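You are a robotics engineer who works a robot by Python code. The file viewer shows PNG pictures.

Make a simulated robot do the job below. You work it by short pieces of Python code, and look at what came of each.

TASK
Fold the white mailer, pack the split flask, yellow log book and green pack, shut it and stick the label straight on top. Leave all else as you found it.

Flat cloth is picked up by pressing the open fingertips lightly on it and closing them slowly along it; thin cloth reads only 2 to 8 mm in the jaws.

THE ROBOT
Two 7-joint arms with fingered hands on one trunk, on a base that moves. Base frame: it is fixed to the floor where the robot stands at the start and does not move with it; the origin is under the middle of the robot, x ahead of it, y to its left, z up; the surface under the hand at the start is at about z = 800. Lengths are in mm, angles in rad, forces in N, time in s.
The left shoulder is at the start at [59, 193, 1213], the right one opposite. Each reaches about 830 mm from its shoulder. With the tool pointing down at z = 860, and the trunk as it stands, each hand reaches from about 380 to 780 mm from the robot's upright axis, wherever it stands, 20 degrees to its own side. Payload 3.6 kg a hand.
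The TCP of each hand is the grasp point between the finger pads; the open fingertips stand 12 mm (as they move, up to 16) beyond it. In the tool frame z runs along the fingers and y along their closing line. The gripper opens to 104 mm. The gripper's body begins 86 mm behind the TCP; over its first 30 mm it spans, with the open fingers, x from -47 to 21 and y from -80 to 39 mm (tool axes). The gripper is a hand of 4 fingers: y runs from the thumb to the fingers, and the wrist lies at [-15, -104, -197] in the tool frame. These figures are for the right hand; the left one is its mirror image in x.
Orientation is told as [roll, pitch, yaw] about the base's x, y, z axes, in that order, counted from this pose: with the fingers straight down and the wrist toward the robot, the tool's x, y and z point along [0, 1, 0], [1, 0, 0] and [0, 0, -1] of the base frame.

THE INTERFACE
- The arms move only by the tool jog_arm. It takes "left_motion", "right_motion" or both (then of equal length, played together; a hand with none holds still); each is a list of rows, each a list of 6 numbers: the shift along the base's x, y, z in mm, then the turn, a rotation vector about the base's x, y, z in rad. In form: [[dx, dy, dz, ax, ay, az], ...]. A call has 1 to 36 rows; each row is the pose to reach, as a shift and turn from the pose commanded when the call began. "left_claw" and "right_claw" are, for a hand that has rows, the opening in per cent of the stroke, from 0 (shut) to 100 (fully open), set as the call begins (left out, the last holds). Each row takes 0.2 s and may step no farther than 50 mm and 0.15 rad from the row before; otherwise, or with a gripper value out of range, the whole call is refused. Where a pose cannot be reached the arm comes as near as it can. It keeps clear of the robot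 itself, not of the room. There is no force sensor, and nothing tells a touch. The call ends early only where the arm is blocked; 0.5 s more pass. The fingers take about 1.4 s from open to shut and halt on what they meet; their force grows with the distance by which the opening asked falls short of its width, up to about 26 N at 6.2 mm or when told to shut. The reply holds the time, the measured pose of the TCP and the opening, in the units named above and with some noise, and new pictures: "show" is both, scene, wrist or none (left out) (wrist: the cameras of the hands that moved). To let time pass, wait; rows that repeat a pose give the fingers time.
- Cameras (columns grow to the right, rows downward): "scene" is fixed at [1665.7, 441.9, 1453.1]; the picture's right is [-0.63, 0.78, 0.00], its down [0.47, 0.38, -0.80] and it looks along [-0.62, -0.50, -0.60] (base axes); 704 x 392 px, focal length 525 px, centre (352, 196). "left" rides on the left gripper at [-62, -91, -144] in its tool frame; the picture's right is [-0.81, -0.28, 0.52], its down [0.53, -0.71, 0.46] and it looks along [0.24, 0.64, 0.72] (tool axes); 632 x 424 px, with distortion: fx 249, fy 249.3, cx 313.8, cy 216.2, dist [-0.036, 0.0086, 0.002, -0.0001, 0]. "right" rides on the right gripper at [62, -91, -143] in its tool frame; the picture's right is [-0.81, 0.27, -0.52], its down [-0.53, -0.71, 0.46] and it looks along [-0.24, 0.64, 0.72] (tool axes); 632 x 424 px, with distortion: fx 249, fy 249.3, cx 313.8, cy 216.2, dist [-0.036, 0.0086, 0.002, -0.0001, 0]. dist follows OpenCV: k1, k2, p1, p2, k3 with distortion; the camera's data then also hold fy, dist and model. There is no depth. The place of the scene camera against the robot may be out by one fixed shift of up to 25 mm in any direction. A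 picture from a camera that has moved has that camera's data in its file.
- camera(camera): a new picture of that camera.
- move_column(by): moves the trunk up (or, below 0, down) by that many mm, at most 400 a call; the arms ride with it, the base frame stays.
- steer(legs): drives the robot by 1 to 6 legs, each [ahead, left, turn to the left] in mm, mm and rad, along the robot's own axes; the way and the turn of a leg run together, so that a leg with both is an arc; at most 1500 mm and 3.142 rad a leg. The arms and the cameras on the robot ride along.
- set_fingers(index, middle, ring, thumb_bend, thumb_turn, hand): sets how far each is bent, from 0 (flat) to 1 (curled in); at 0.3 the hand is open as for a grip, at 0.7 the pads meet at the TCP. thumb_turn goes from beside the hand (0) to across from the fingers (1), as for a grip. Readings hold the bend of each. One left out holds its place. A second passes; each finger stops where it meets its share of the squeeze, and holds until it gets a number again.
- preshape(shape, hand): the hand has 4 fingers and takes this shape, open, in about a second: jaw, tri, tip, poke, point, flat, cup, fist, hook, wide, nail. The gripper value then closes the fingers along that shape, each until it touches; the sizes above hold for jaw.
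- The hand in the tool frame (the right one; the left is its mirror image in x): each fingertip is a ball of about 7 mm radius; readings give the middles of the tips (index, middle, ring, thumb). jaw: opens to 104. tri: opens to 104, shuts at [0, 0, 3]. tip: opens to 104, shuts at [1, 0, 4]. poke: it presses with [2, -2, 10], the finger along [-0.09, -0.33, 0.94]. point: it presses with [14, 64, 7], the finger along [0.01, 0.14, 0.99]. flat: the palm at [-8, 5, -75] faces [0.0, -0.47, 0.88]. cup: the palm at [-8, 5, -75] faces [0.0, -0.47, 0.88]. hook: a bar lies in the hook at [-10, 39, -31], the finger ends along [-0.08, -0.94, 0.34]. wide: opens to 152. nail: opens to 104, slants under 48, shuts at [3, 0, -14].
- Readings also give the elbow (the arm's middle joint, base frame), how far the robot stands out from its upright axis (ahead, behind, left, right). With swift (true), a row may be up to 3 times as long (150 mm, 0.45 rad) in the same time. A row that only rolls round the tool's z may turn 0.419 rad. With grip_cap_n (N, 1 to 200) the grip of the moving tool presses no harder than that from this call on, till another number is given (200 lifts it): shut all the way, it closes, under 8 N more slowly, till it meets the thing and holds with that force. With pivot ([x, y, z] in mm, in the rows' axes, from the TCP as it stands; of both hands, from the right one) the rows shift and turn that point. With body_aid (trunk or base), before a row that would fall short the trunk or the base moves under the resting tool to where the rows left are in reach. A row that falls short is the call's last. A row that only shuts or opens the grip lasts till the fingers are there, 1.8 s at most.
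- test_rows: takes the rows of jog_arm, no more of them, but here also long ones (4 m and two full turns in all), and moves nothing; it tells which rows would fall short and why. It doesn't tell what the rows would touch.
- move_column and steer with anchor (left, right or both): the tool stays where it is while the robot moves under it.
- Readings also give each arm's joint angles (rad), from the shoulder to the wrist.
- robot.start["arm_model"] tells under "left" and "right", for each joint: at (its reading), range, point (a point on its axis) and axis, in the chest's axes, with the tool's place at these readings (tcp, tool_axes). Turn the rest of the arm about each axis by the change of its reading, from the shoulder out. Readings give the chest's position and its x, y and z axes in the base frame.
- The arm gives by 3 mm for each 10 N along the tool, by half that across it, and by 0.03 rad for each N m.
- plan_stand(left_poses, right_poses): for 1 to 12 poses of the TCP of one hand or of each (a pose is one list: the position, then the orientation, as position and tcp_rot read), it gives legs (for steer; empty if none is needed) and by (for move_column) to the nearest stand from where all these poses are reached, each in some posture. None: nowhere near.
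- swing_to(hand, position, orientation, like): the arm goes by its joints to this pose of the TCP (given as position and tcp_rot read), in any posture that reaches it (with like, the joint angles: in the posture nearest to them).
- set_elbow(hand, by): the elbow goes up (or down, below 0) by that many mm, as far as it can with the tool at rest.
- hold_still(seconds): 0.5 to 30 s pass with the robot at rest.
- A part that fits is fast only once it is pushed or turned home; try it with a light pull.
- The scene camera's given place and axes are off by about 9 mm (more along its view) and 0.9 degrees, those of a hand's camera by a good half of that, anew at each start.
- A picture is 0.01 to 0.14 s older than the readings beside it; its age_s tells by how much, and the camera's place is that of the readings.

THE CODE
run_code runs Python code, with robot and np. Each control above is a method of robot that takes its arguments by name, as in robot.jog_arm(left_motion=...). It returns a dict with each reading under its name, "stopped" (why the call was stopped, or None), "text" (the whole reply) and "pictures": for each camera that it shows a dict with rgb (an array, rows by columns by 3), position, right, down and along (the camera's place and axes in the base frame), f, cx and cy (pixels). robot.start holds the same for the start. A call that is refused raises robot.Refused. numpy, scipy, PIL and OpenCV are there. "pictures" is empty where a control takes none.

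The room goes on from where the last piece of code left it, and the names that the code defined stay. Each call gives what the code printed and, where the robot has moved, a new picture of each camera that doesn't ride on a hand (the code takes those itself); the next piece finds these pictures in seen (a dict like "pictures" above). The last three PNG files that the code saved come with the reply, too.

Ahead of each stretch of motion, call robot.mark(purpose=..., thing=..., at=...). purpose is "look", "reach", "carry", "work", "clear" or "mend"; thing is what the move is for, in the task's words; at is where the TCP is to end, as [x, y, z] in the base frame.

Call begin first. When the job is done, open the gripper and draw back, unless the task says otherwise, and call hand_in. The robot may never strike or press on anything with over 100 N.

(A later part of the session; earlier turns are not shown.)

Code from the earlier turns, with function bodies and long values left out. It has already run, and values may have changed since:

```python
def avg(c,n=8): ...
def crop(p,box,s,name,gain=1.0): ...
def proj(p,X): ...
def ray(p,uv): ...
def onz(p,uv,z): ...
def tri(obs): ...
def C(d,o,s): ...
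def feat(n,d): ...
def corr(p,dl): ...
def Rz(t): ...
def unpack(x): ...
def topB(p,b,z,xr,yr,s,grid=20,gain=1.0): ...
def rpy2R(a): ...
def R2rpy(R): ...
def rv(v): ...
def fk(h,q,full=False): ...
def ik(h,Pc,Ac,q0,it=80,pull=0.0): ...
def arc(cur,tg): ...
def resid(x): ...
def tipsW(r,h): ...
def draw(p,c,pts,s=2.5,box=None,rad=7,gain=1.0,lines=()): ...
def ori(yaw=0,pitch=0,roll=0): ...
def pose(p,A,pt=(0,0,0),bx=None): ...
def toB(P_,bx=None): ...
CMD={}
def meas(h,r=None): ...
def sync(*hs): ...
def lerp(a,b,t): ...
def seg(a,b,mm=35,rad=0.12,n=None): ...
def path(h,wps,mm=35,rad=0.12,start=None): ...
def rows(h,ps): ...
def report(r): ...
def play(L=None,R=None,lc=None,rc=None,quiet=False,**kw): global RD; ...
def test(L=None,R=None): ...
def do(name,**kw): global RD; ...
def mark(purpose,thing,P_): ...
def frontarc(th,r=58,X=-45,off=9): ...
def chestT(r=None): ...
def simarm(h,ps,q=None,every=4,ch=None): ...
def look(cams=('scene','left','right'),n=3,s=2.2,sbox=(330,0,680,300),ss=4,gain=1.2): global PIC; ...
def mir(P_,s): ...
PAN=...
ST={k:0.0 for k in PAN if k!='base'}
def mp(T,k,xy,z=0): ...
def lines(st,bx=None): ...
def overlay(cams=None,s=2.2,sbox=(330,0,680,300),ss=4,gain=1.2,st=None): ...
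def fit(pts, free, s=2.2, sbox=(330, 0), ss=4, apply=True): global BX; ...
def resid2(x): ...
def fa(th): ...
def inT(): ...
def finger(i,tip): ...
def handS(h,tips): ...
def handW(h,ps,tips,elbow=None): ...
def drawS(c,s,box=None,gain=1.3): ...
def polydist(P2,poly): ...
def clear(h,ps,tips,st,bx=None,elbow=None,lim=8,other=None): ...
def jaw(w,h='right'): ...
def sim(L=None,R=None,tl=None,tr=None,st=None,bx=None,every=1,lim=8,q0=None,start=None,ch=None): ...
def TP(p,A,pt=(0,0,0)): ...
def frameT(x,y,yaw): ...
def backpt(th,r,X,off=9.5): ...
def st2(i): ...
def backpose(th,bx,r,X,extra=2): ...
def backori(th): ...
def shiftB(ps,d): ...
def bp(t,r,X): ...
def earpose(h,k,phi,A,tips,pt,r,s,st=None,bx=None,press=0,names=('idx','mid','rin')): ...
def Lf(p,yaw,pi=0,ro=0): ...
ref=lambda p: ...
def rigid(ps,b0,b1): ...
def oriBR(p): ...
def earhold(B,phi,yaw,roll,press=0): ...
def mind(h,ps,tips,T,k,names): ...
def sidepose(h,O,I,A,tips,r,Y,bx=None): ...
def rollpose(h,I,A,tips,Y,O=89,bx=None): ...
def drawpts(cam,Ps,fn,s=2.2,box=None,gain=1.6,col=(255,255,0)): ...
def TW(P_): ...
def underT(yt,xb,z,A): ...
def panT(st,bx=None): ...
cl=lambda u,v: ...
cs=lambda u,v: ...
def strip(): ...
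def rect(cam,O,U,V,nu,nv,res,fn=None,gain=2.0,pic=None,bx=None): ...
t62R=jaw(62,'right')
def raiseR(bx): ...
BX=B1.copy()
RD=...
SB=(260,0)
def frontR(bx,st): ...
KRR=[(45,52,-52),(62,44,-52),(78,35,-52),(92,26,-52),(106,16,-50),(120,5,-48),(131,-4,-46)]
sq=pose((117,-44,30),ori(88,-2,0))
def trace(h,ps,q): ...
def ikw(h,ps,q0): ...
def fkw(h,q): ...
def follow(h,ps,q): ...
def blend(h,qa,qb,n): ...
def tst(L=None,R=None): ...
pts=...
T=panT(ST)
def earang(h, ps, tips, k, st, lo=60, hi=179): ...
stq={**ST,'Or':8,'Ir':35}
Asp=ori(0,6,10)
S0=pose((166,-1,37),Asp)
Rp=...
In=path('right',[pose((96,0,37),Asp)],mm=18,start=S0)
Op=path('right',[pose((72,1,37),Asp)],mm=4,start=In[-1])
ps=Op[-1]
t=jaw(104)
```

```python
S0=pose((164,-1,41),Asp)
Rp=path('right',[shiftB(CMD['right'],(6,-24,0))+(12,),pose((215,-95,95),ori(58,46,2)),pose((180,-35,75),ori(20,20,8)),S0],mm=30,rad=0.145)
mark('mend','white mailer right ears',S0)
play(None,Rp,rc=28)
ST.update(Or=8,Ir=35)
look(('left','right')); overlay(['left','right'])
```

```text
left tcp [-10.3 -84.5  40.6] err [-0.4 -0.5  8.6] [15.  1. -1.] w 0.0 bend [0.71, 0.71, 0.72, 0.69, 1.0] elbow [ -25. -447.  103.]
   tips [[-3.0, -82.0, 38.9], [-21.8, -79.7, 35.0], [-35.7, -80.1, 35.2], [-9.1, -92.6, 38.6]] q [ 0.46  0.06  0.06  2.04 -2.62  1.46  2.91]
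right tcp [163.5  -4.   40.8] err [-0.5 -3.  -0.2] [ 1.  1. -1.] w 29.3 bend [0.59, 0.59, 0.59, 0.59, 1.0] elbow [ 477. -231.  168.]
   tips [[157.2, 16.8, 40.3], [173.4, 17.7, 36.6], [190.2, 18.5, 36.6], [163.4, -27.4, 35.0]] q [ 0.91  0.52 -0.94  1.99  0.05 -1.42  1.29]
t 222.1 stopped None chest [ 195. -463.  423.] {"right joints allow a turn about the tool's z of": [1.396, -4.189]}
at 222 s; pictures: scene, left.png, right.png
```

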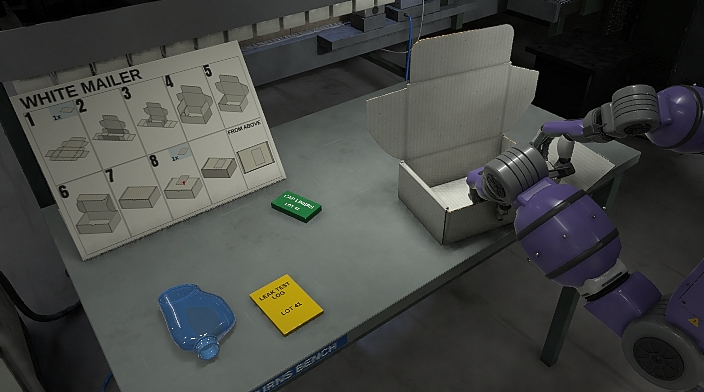

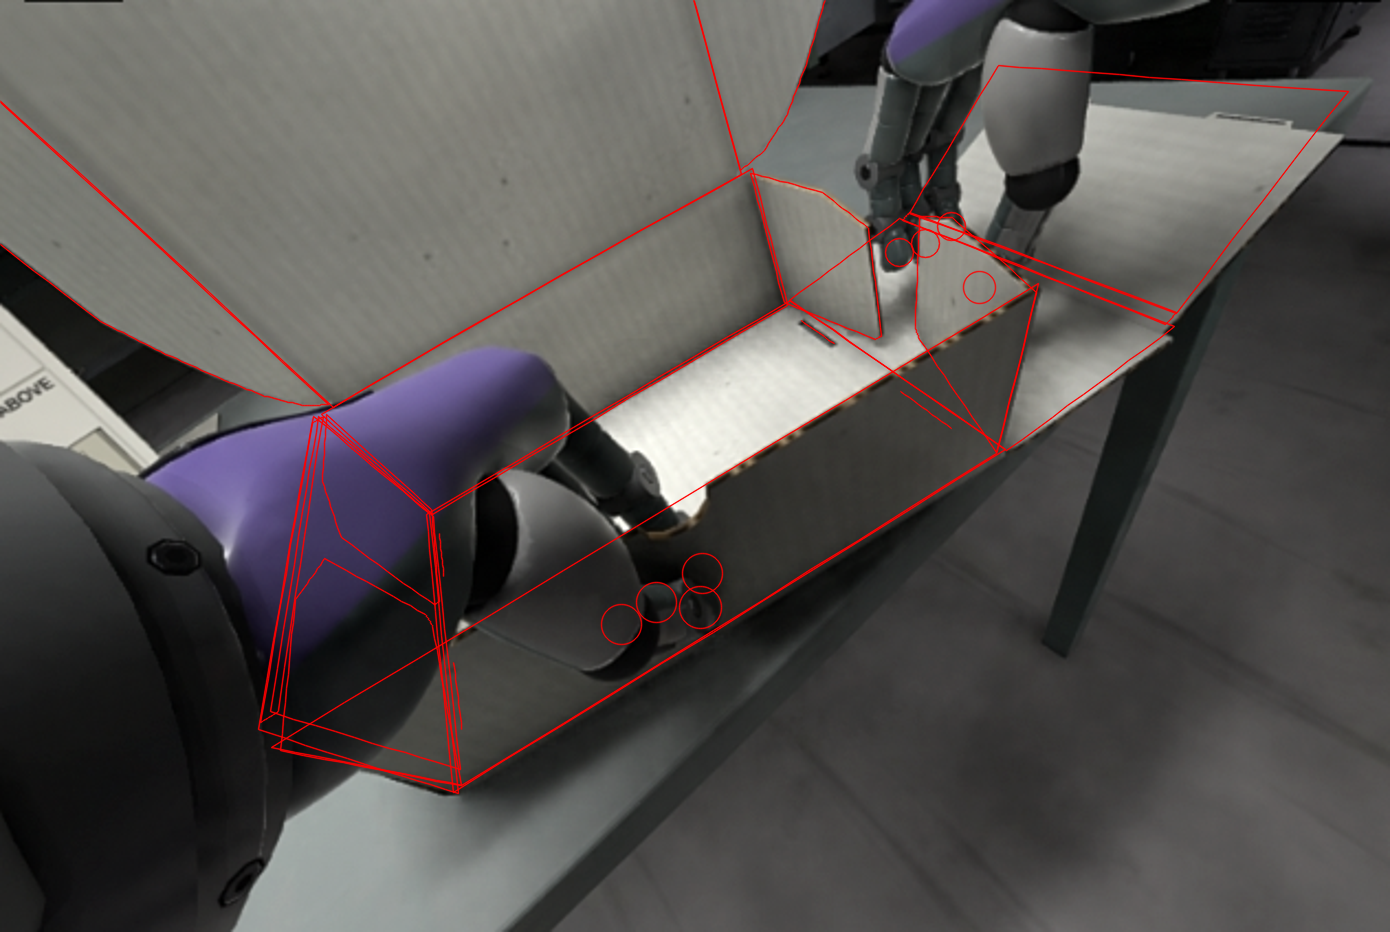

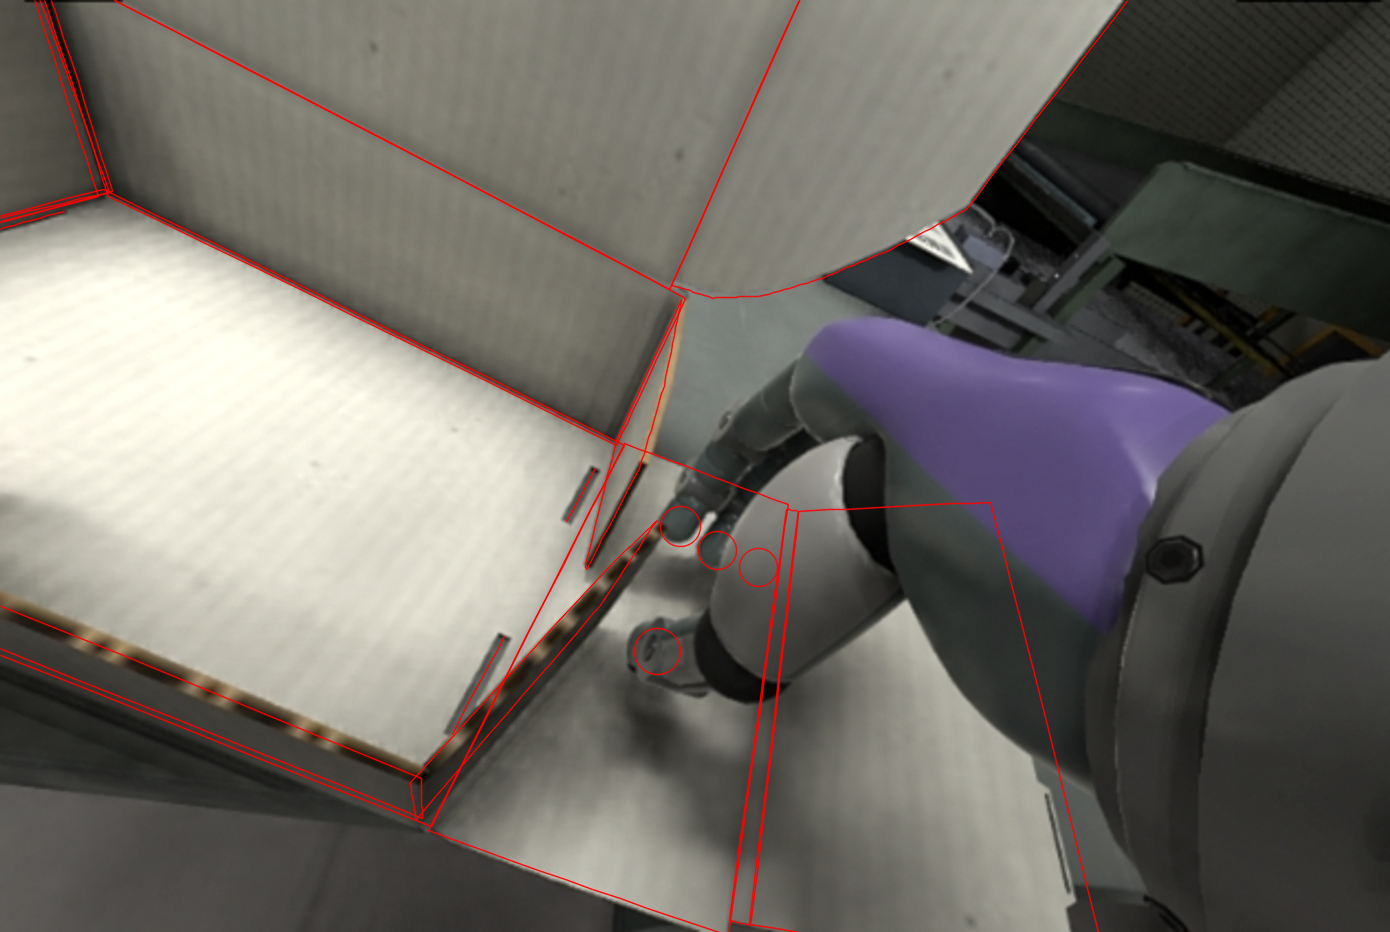

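```python
In=path('right',[pose((97,3,37),Asp)],mm=17)
Op=path('right',[pose((73,3,37),Asp)],mm=4,start=In[-1])
mark('mend','white mailer right ears',Op[-1])
if play(None,In,quiet=True):
    play(None,Op,rc=100)
ST.update(EBr=166,EFr=162)
look(('left','right')); overlay(['left','right'])
```

```text
left tcp [-10.3 -84.5  40.5] err [-0.4 -0.5  8.5] [15.  1. -1.] w 0.0 bend [0.71, 0.71, 0.72, 0.69, 1.0] elbow [ -25. -447.  103.]
   tips [[-3.0, -82.0, 38.8], [-21.8, -79.7, 34.9], [-35.7, -80.1, 35.1], [-9.1, -92.6, 38.5]] q [ 0.46  0.06  0.06  2.04 -2.62  1.46  2.9 ]
right tcp [73.2  1.8 36.6] err [ 0.2 -1.2 -0.4] [5. 1. 1.] w 94.5 bend [0.35, 0.31, 0.3, 0.35, 0.96] elbow [ 391. -213.  164.]
   tips [[66.3, 53.0, 38.8], [83.0, 60.7, 36.8], [100.4, 61.4, 38.5], [69.3, -53.8, 28.0]] q [ 1.    0.25 -1.02  1.75 -0.04 -1.45  1.3 ]
t 225.3 stopped None chest [ 195. -463.  423.] {"right joints allow a turn about the tool's z of": [1.396, -3.84]}
at 227 s; pictures: scene, left.png, right.png
```

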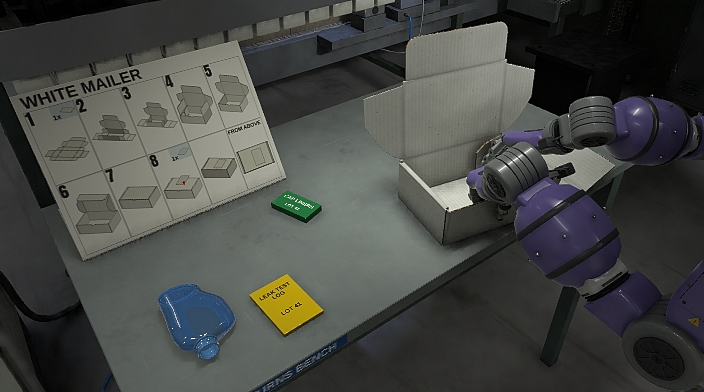

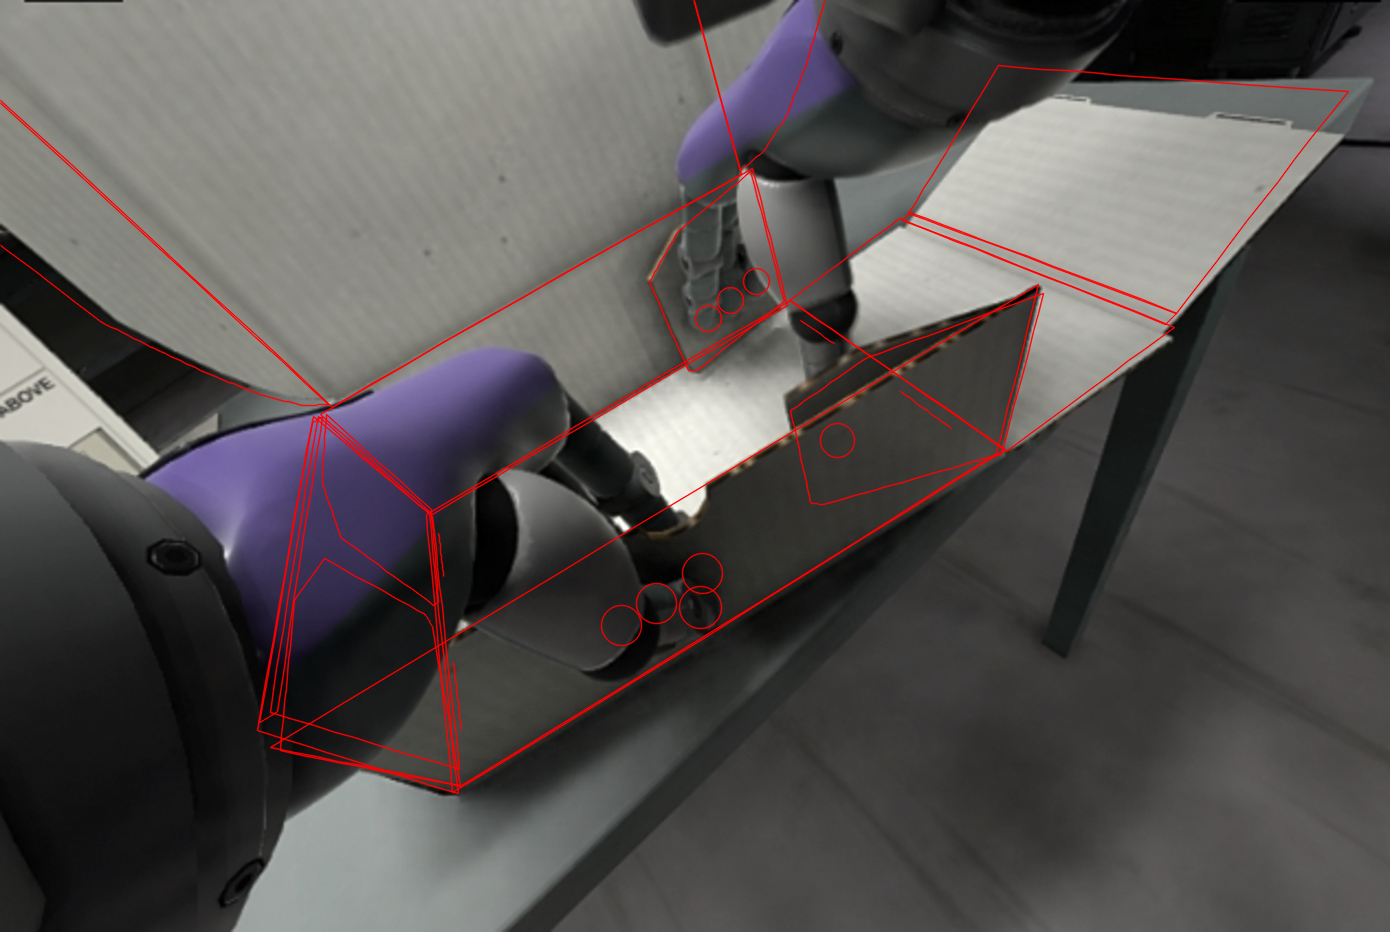

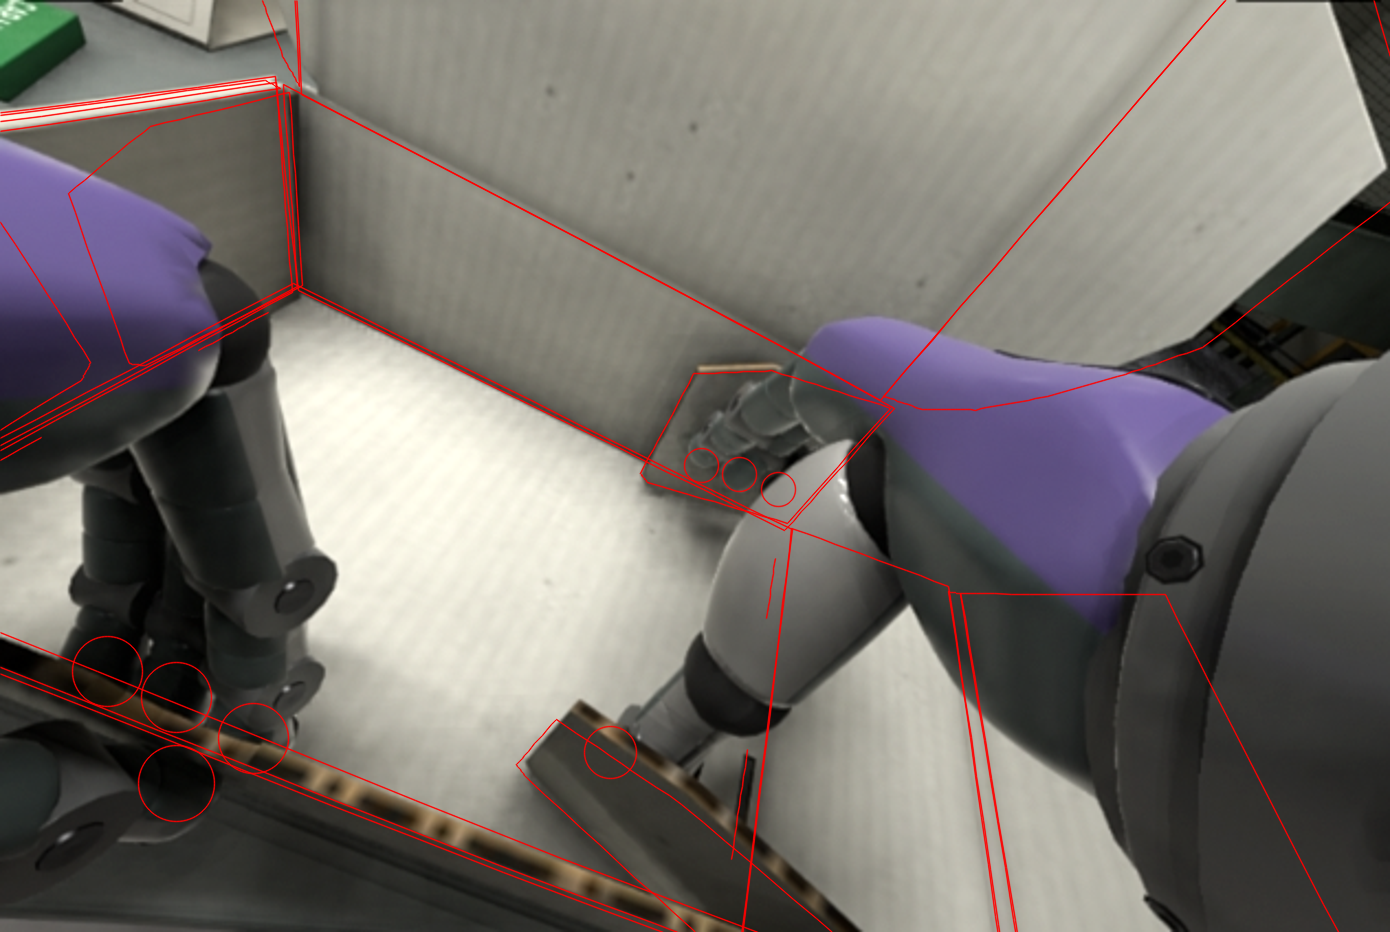

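```python
pts=[('left','Ir',(297.5,-75.8),(1343,136)),('left','Or',(210,-83),(1171,339)),('left','Or',(210,83),(901,228)),('left','Ir',(300.5,-28),(1216,113)),('left','Ir',(300.5,28),(1089,98)),('left','EBr',(200.8,146.8),(649,278)),('left','EFr',(200.8,-146.8),(785,396)),('right','EBr',(200.8,146.8),(697,369)),('right','EFr',(200.8,-146.8),(577,704))]
st,bx=fit(pts,['Or','Ir','EBr','EFr'],sbox=SB)
I0=ST['Ir']; O0=ST['Or']
KSR=[(O0,I0,48,74,50,-58),(14,I0+1,54,72,50,-58),(26,I0+2,62,68,51,-57),(39,I0+3,70,64,52,-56),(52,I0+4,76,61,53,-54),(65,I0+5,80,58,54,-52),(78,I0+6,83,57,55,-50),(90,I0+8,86,56,55,-49)]
ST.update(EBr=88,EFr=84)
U=raiseR(BX)
for k,u in zip(KSR,U): print(np.round(k[:2]),toB(u[0]).round(1),toB(u[0]+u[1]@t62R[1]).round(1),clear('right',u,t62R,{**ST,'Or':k[0],'Ir':k[1]},lim=14))
U0=shiftB(U[0],(3,0,-7)); Uo=shiftB(U0,(22,-42,0))
Cl=path('right',[pose((97,3,37),Asp)],mm=4)
V=pose((268,-140,45),ori(64,48,0))
Rp=path('right',[pose((156,0,40),Asp)+(18,),pose((185,-45,62),ori(20,20,8)),V,Uo,U0+(24,)],mm=34,rad=0.145,start=Cl[-1])
RRo=[rollpose('right',I,ori(88,p,0),t62R,Y,O=90)[0] for I,p,Y in KRR]
tail=[U[1],U[3],U[4],U[5],U[7],RRo[2],RRo[4],RRo[6],sq]
print(len(Rp),tst(None,Cl[-1:]+Rp+tail))
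for i,p in enumerate(Rp): print(i,toB(p[0]).round(0),clear('right',p,jaw(29) if i<4 else t62R,ST,lim=14))
```

```text
{'Or': 3.7, 'Ir': 28.9, 'EBr': 168.1, 'EFr': 157.9} res [0.3 0.2 0.1 2.5 1.4 1.7 1.4 1.4 3.5]
[ 4. 29.] [272.3 -77.3 -14.8] [267.3 -58.   19.9] {'Ir': 'mid3:0o'}
[14. 30.] [267.5 -77.4  13.4] [259.6 -58.   47.6] {'Ir': 'idx5:-0o'}
[26. 31.] [259.2 -76.2  43.3] [246.5 -57.   76.1] {'Ir': 'idx6:0o'}
[39. 32.] [242.  -74.   71.9] [224.7 -56.  103.3] {'Ir': 'idx6:0o'}
[52. 33.] [217.6 -70.5  94.1] [196.9 -54.  124.3] {'Ir': 'idx6:-0o'}
[65. 34.] [188.5 -67.3 109.1] [165.3 -52.  137.9] {'Ir': 'idx6:0o'}
[78. 35.] [155.8 -64.1 115.2] [131.2 -50.  143.6] {'Ir': 'idx6:0o'}
[90. 37.] [124.6 -61.8 112.1] [ 98.9 -49.  140. ] {'EFr': 'th6:5o', 'Or': 'th6:5o', 'Ir': 'idx6:0o'}
19 every row is in reach
0 [112.   2.  38.] {'EBr': 'mid3:-9o', 'EFr': 'th1:-1i'}
1 [126.   2.  38.] {'EBr': 'idx2:-9i', 'EFr': 'th2:-12o'}
2 [141.   1.  39.] {'EBr': 'idx6:1o', 'EFr': 'th5:2o'}
3 [156.   0.  40.] {}
4 [166. -15.  47.] {}
5 [175. -30.  55.] {}
6 [185. -45.  62.] {}
7 [199. -61.  59.] {}
8 [213. -77.  56.] {}
9 [226. -92.  53.] {}
10 [ 240. -108.   51.] {}
11 [ 254. -124.   48.] {}
12 [ 268. -140.   45.] {}
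13 [ 275. -135.   28.] {}
14 [ 283. -130.   12.] {'Ir': 'ring6:12o'}
15 [ 290. -124.   -5.] {}
16 [ 297. -119.  -22.] {}
17 [286. -98. -22.] {}
18 [275. -77. -22.] {'Ir': 'mid2:7o', 'table': 'ring6:8'}
at 230 s; pictures: scene
```

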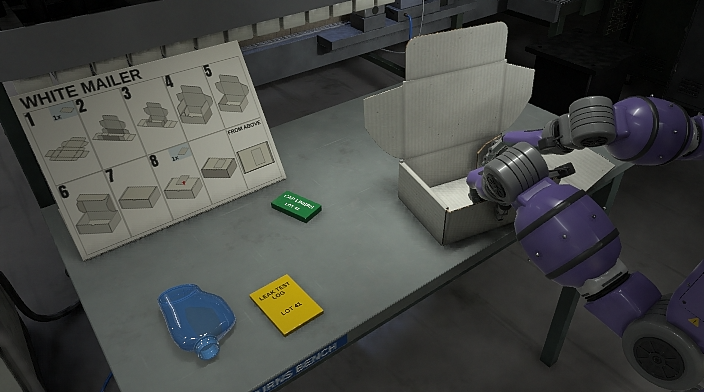

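```python
mark('mend','white mailer right ears',Rp[3])
play(None,Cl+Rp[:4],rc=28)
look(('left','right')); overlay(['left','right'])
```

```text
left tcp [-11.5 -84.9  39.6] err [-1.6 -0.9  7.6] [12.  2.  2.] w 0.0 bend [0.7, 0.71, 0.72, 0.69, 1.0] elbow [ -25. -447.  103.]
   tips [[-2.8, -80.9, 37.2], [-20.6, -80.3, 33.9], [-36.9, -80.8, 34.2], [-9.5, -93.0, 37.5]] q [ 0.46  0.06  0.06  2.04 -2.62  1.46  2.9 ]
right tcp [156.7  -3.2  38.8] err [ 0.7 -3.2 -1.2] [7. 3. 1.] w 27.7 bend [0.59, 0.59, 0.59, 0.59, 1.0] elbow [ 473. -227.  170.]
   tips [[150.4, 17.5, 38.5], [167.2, 18.5, 35.5], [184.0, 19.4, 36.4], [155.7, -24.9, 33.1]] q [ 0.91  0.49 -0.95  1.97  0.04 -1.42  1.29]
t 232.5 stopped None chest [ 195. -463.  423.] {"right joints allow a turn about the tool's z of": [1.396, -4.189]}
at 233 s; pictures: scene, left.png, right.png
```

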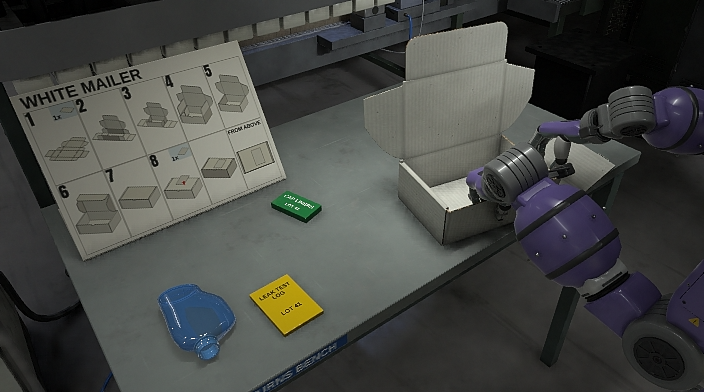

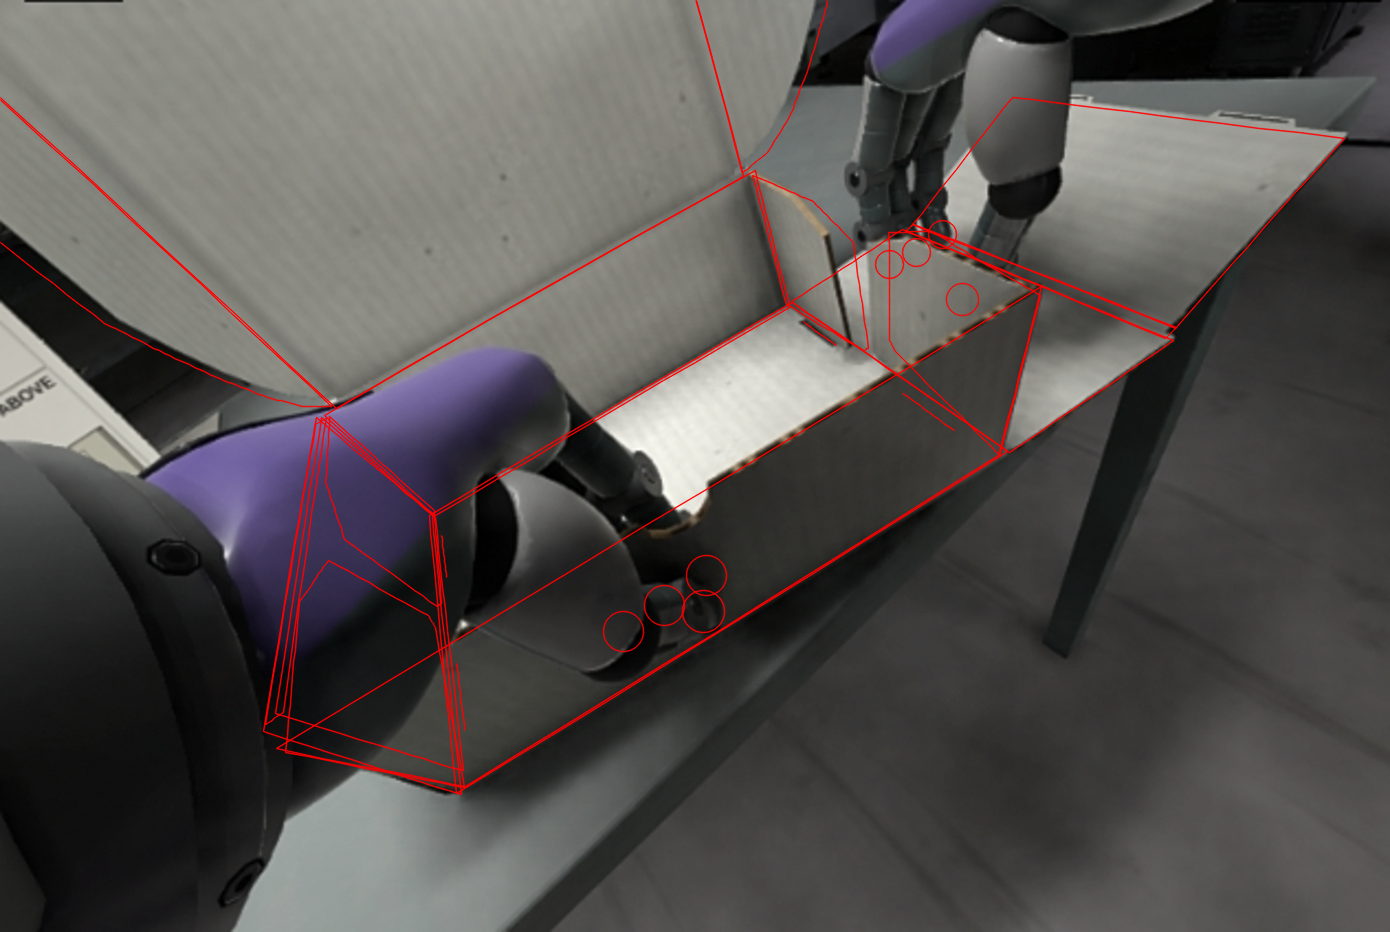

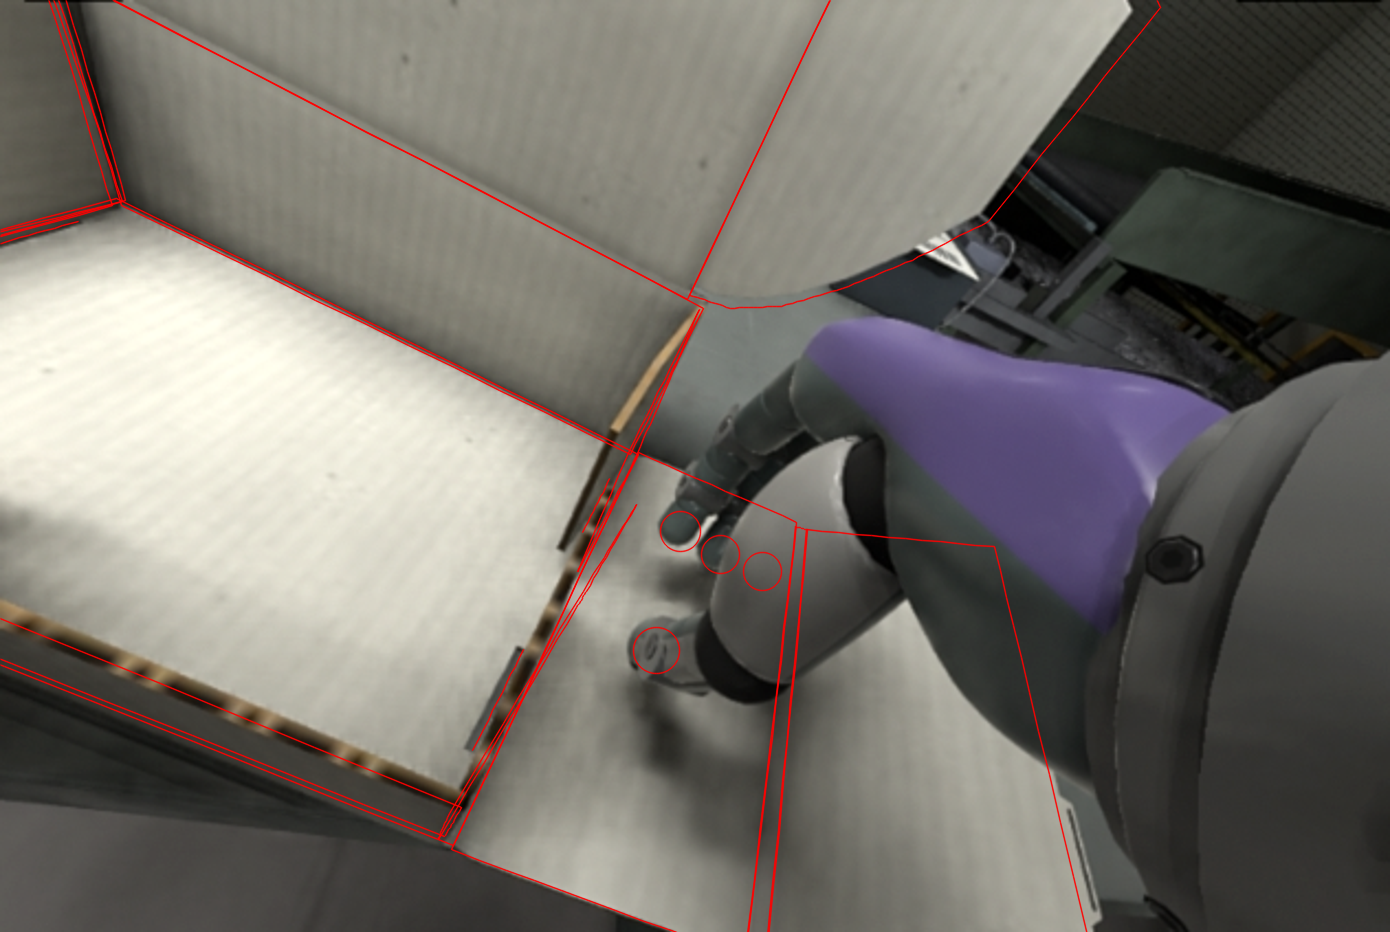

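```python
ST.update(EBr=97,EFr=90,B=87)
rest=Rp[4:]
res=tst(None,rest+tail); print(res)
if res.startswith('every'):
    mark('reach','white mailer right side flap',U0)
    play(None,rest,rc=60)
    look(('left','right')); overlay(['left','right'])
```

```text
every row is in reach
left tcp [-11.7 -84.8  39.4] err [-1.8 -0.8  7.4] [12.  3.  2.] w 0.0 bend [0.7, 0.71, 0.72, 0.69, 1.0] elbow [ -25. -447.  103.]
   tips [[-3.5, -80.5, 37.6], [-18.7, -81.4, 34.9], [-37.7, -79.7, 34.4], [-9.7, -92.8, 37.3]] q [ 0.46  0.06  0.06  2.04 -2.62  1.46  2.9 ]
right tcp [275.1 -79.1 -22.9] err [-0.2 -1.8 -1.1] [ 4. -2. -0.] w 62.4 bend [0.46, 0.46, 0.46, 0.47, 1.0] elbow [ 459. -439.  114.]
   tips [[259.8, -74.7, 13.3], [271.9, -61.6, 12.5], [285.6, -50.8, 14.8], [281.0, -84.4, -60.2]] q [ 0.15  0.22  0.04  1.24 -0.49  1.18  0.66]
t 236.3 stopped None chest [ 195. -462.  423.] {"right joints allow a turn about the tool's z of": [1.571, -3.316]}
at 236 s; pictures: scene, left.png, right.png
```

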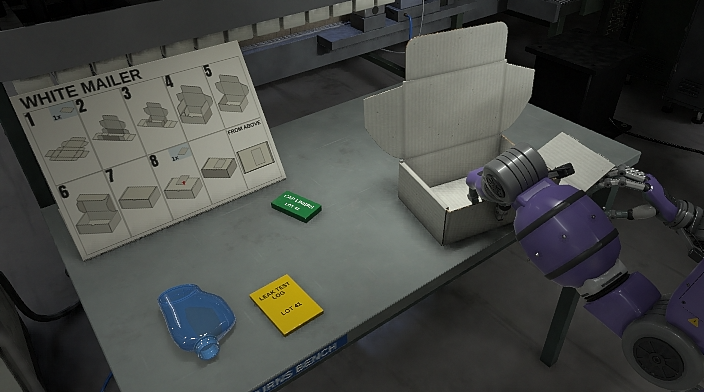

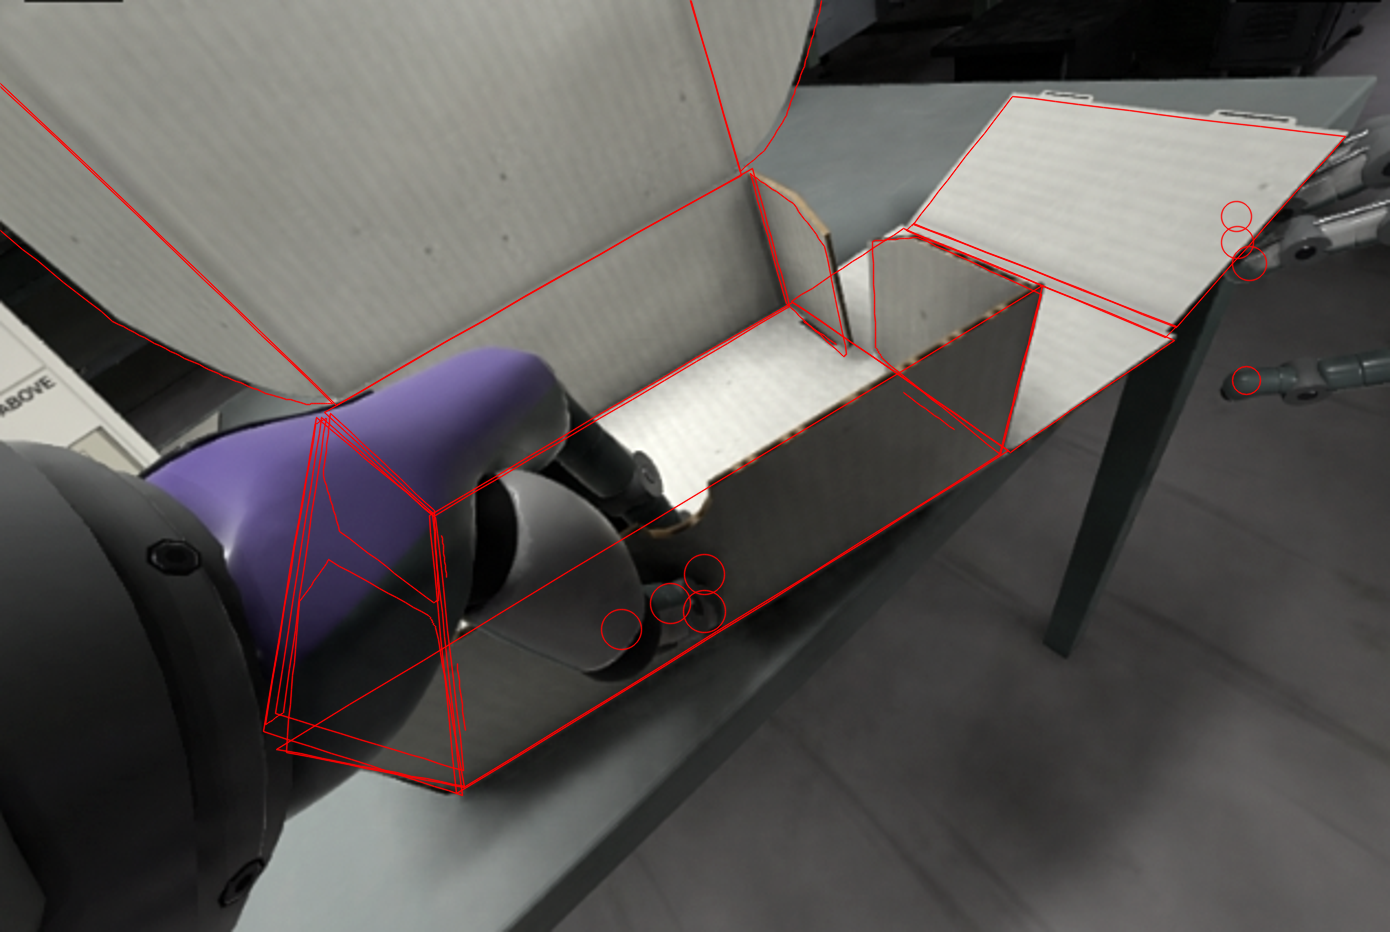

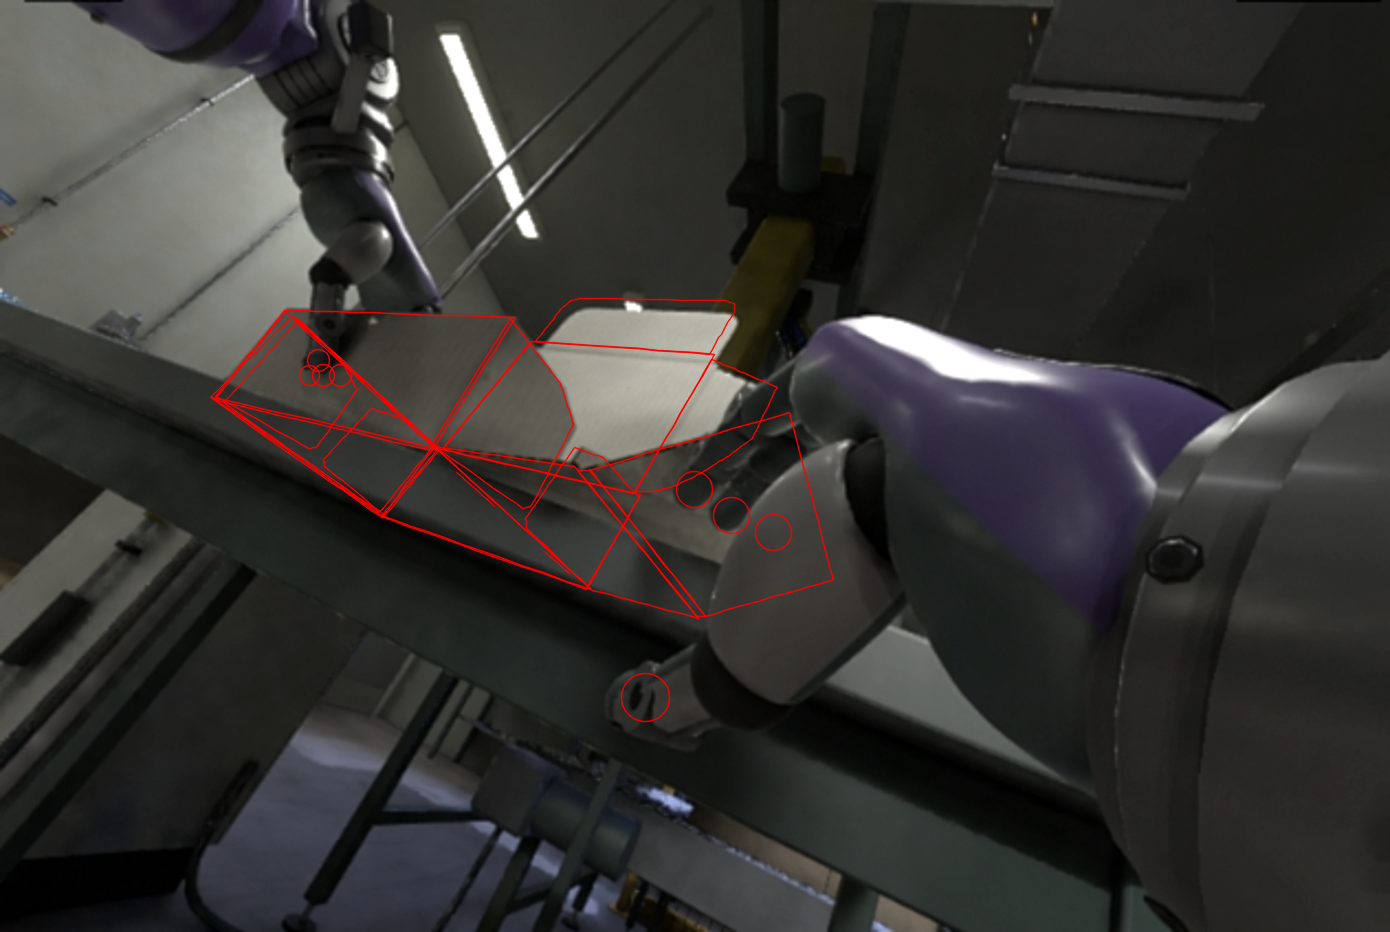

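```python
U=[shiftB(u,(0,d,0)) for u,d in zip(U,(1,3,6,8,8,7,6,5))]
Rp=path('right',U[:5],mm=24,rad=0.12)
mark('work','white mailer right side wall',Rp[-1])
play(None,Rp)
ST.update(Or=52,Ir=33)
look(('left','right')); overlay(['left','right'])
```

```text
left tcp [-11.  -84.8  39.3] err [-1.1 -0.8  7.3] [13.  0.  0.] w 0.0 bend [0.71, 0.71, 0.72, 0.69, 1.0] elbow [ -25. -447.  103.]
   tips [[-3.8, -81.3, 37.5], [-20.8, -80.8, 34.4], [-37.0, -79.6, 34.2], [-9.1, -92.8, 37.2]] q [ 0.46  0.06  0.06  2.04 -2.62  1.46  2.9 ]
right tcp [217.8 -65.   93.5] err [ 0.3 -2.5 -0.6] [5. 5. 0.] w 63.3 bend [0.45, 0.46, 0.46, 0.46, 1.0] elbow [ 560. -356.  162.]
   tips [[194.7, -65.6, 125.3], [199.5, -49.2, 124.9], [206.0, -33.2, 127.8], [233.3, -68.9, 58.9]] q [ 0.33  0.66 -0.26  1.7  -0.65  0.87  1.26]
t 238.8 stopped None chest [ 195. -462.  423.] {"right joints allow a turn about the tool's z of": [3.665, -4.014]}
at 239 s; pictures: scene, left.png, right.png
```

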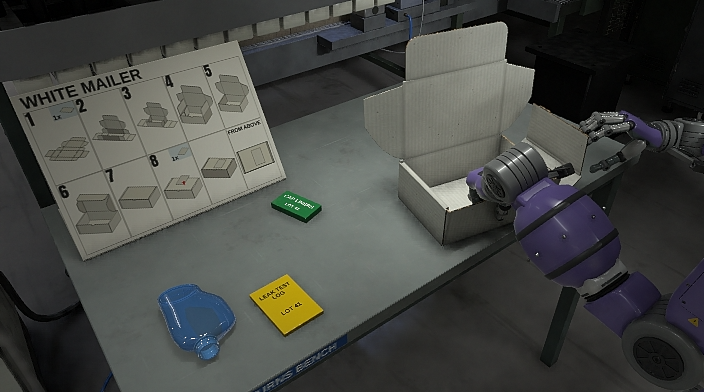

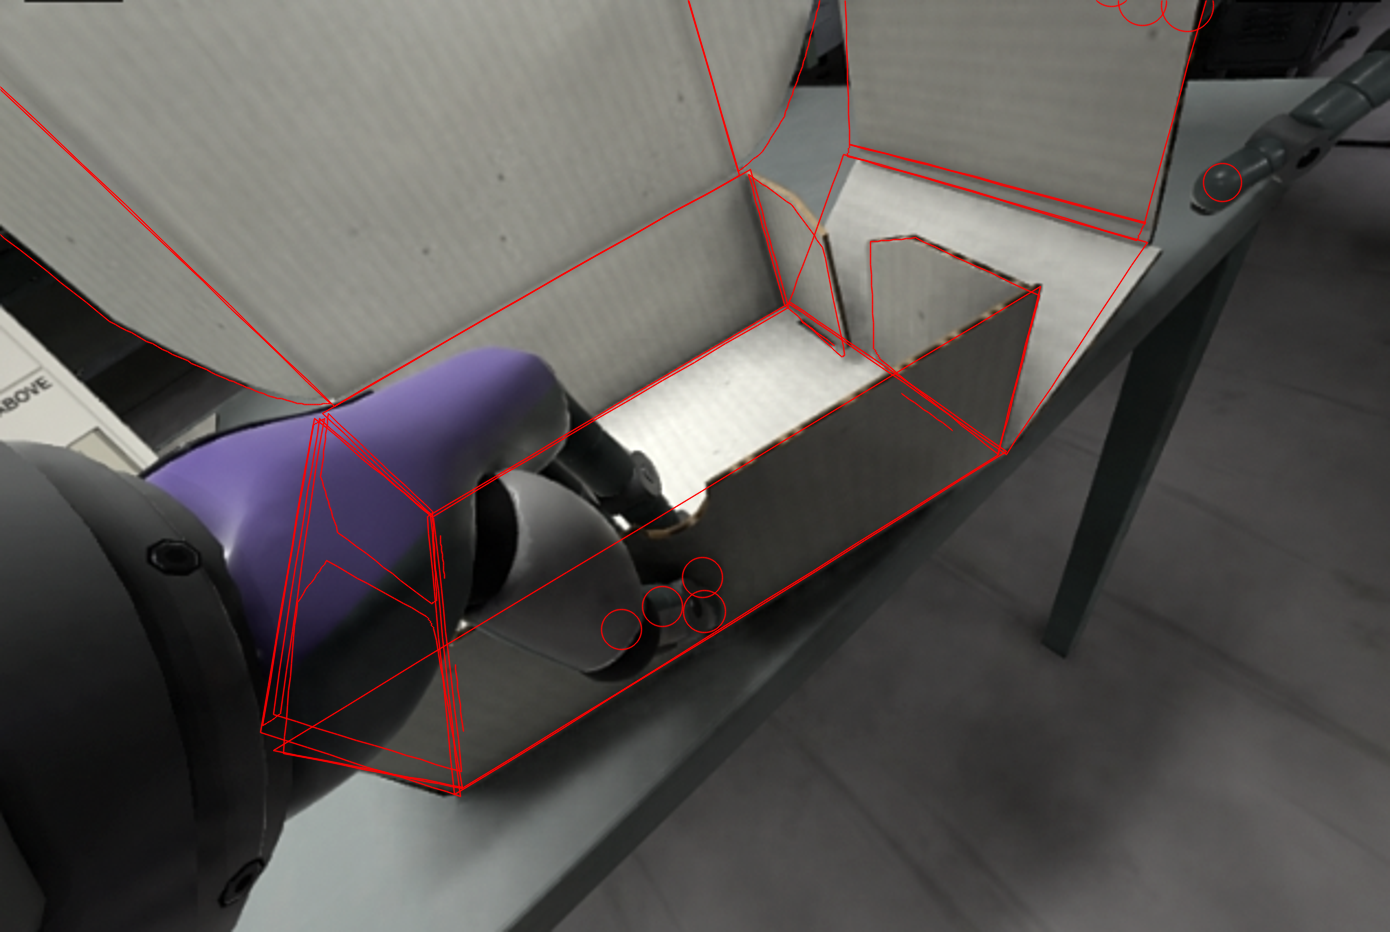

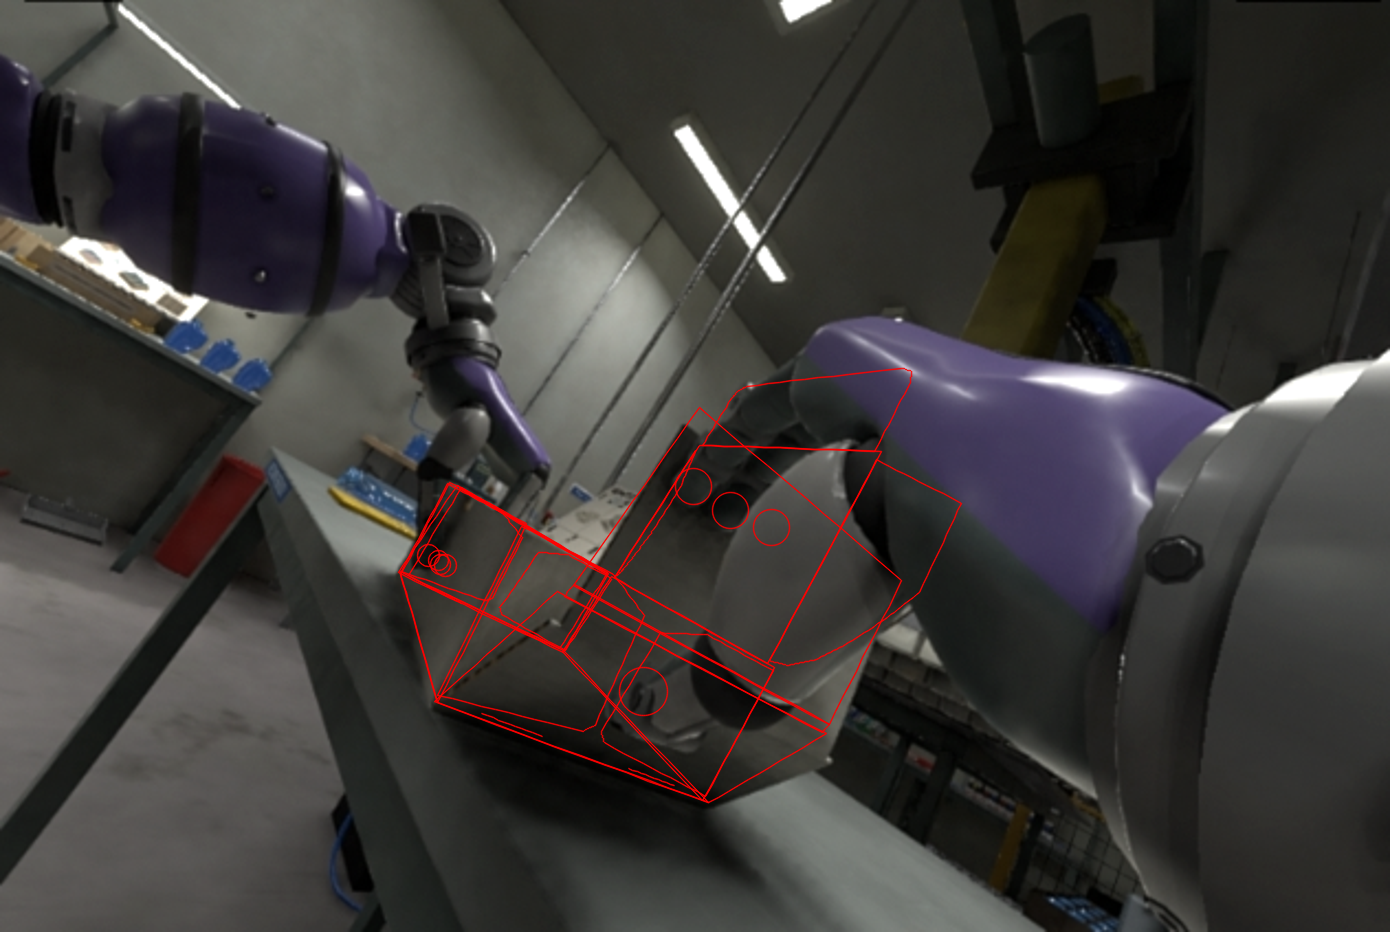

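```python
pts=[('left','Or',(210,-83),(1160,251)),('left','Or',(210,83),(857,162)),('right','Or',(210,-83),(555,622)),('right','Or',(210,83),(829,761)),('right','Ir',(297.5,-75.8),(684,426))]
st,bx=fit(pts,['Or','Ir'],sbox=SB)
KSR=[(60,44,80,58,54,-47),(73,45,83,56,55,-45),(84,46,86,54,55,-44)]
U=raiseR(BX)
KRR=[(50,50,-44),(64,43,-44),(78,35,-44),(92,26,-43),(106,16,-42),(120,5,-41),(131,-4,-40)]
RRo=[rollpose('right',I,ori(88,p,0),t62R,Y,O=90)[0] for I,p,Y in KRR]
OIs=[k[:2] for k in KSR]+[(90,k[0]) for k in KRR]
Lh=handW('left',meas('left',RD),RD['left_fingertips'],np.array(RD['left_elbow']))
for (O,I),u in zip(OIs,U+RRo):
    s_={**ST,'Or':O,'Ir':I}
    print(O,I,toB(u[0]).round(1),clear('right',u,t62R,s_,lim=12,other=Lh),{k:v for k,v in clear('left',meas('left',RD),RD['left_fingertips'],s_,lim=30).items() if k[-1]=='r'})
print(tst(None,path('right',U+RRo+[sq],mm=24,rad=0.13)))
```

```text
{'Or': 43.3, 'Ir': 50.7} res [1.3 1.5 1.3 2.  0. ]
60 44 [190.1 -62.3 105.8] {'Ir': 'idx6:0o'} {}
73 45 [158.5 -59.2 112.5] {'Ir': 'idx6:0o'} {}
84 46 [131.8 -56.9 111.1] {'Or': 'th6:6o', 'Ir': 'idx6:0o'} {}
90 50 [116.2 -44.  107.5] {'EFr': 'th6:4o', 'Or': 'th6:1o', 'Ir': 'idx6:0o'} {}
90 64 [112.  -44.   99.5] {'EFr': 'th6:4o', 'Or': 'th6:1o', 'Ir': 'idx6:0o'} {}
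90 78 [107.5 -44.   92. ] {'EFr': 'th6:4o', 'Or': 'th6:1o', 'Ir': 'idx6:0o'} {}
90 92 [103.2 -43.   84.5] {'EFr': 'th6:4o', 'Or': 'th6:1o', 'Ir': 'mid6:0o'} {}
90 106 [ 99.6 -42.   75.5] {'EFr': 'th5:4o', 'Or': 'th5:1o', 'Ir': 'mid6:-0o'} {}
90 120 [ 97.2 -41.   65. ] {'EFr': 'th5:4o', 'Or': 'th5:1o', 'Ir': 'mid6:0o'} {}
90 131 [ 96.3 -40.   54. ] {'EFr': 'th5:4o', 'Or': 'th5:1o', 'Ir': 'mid6:0o'} {}
every row is in reach
at 239 s; pictures: scene
```

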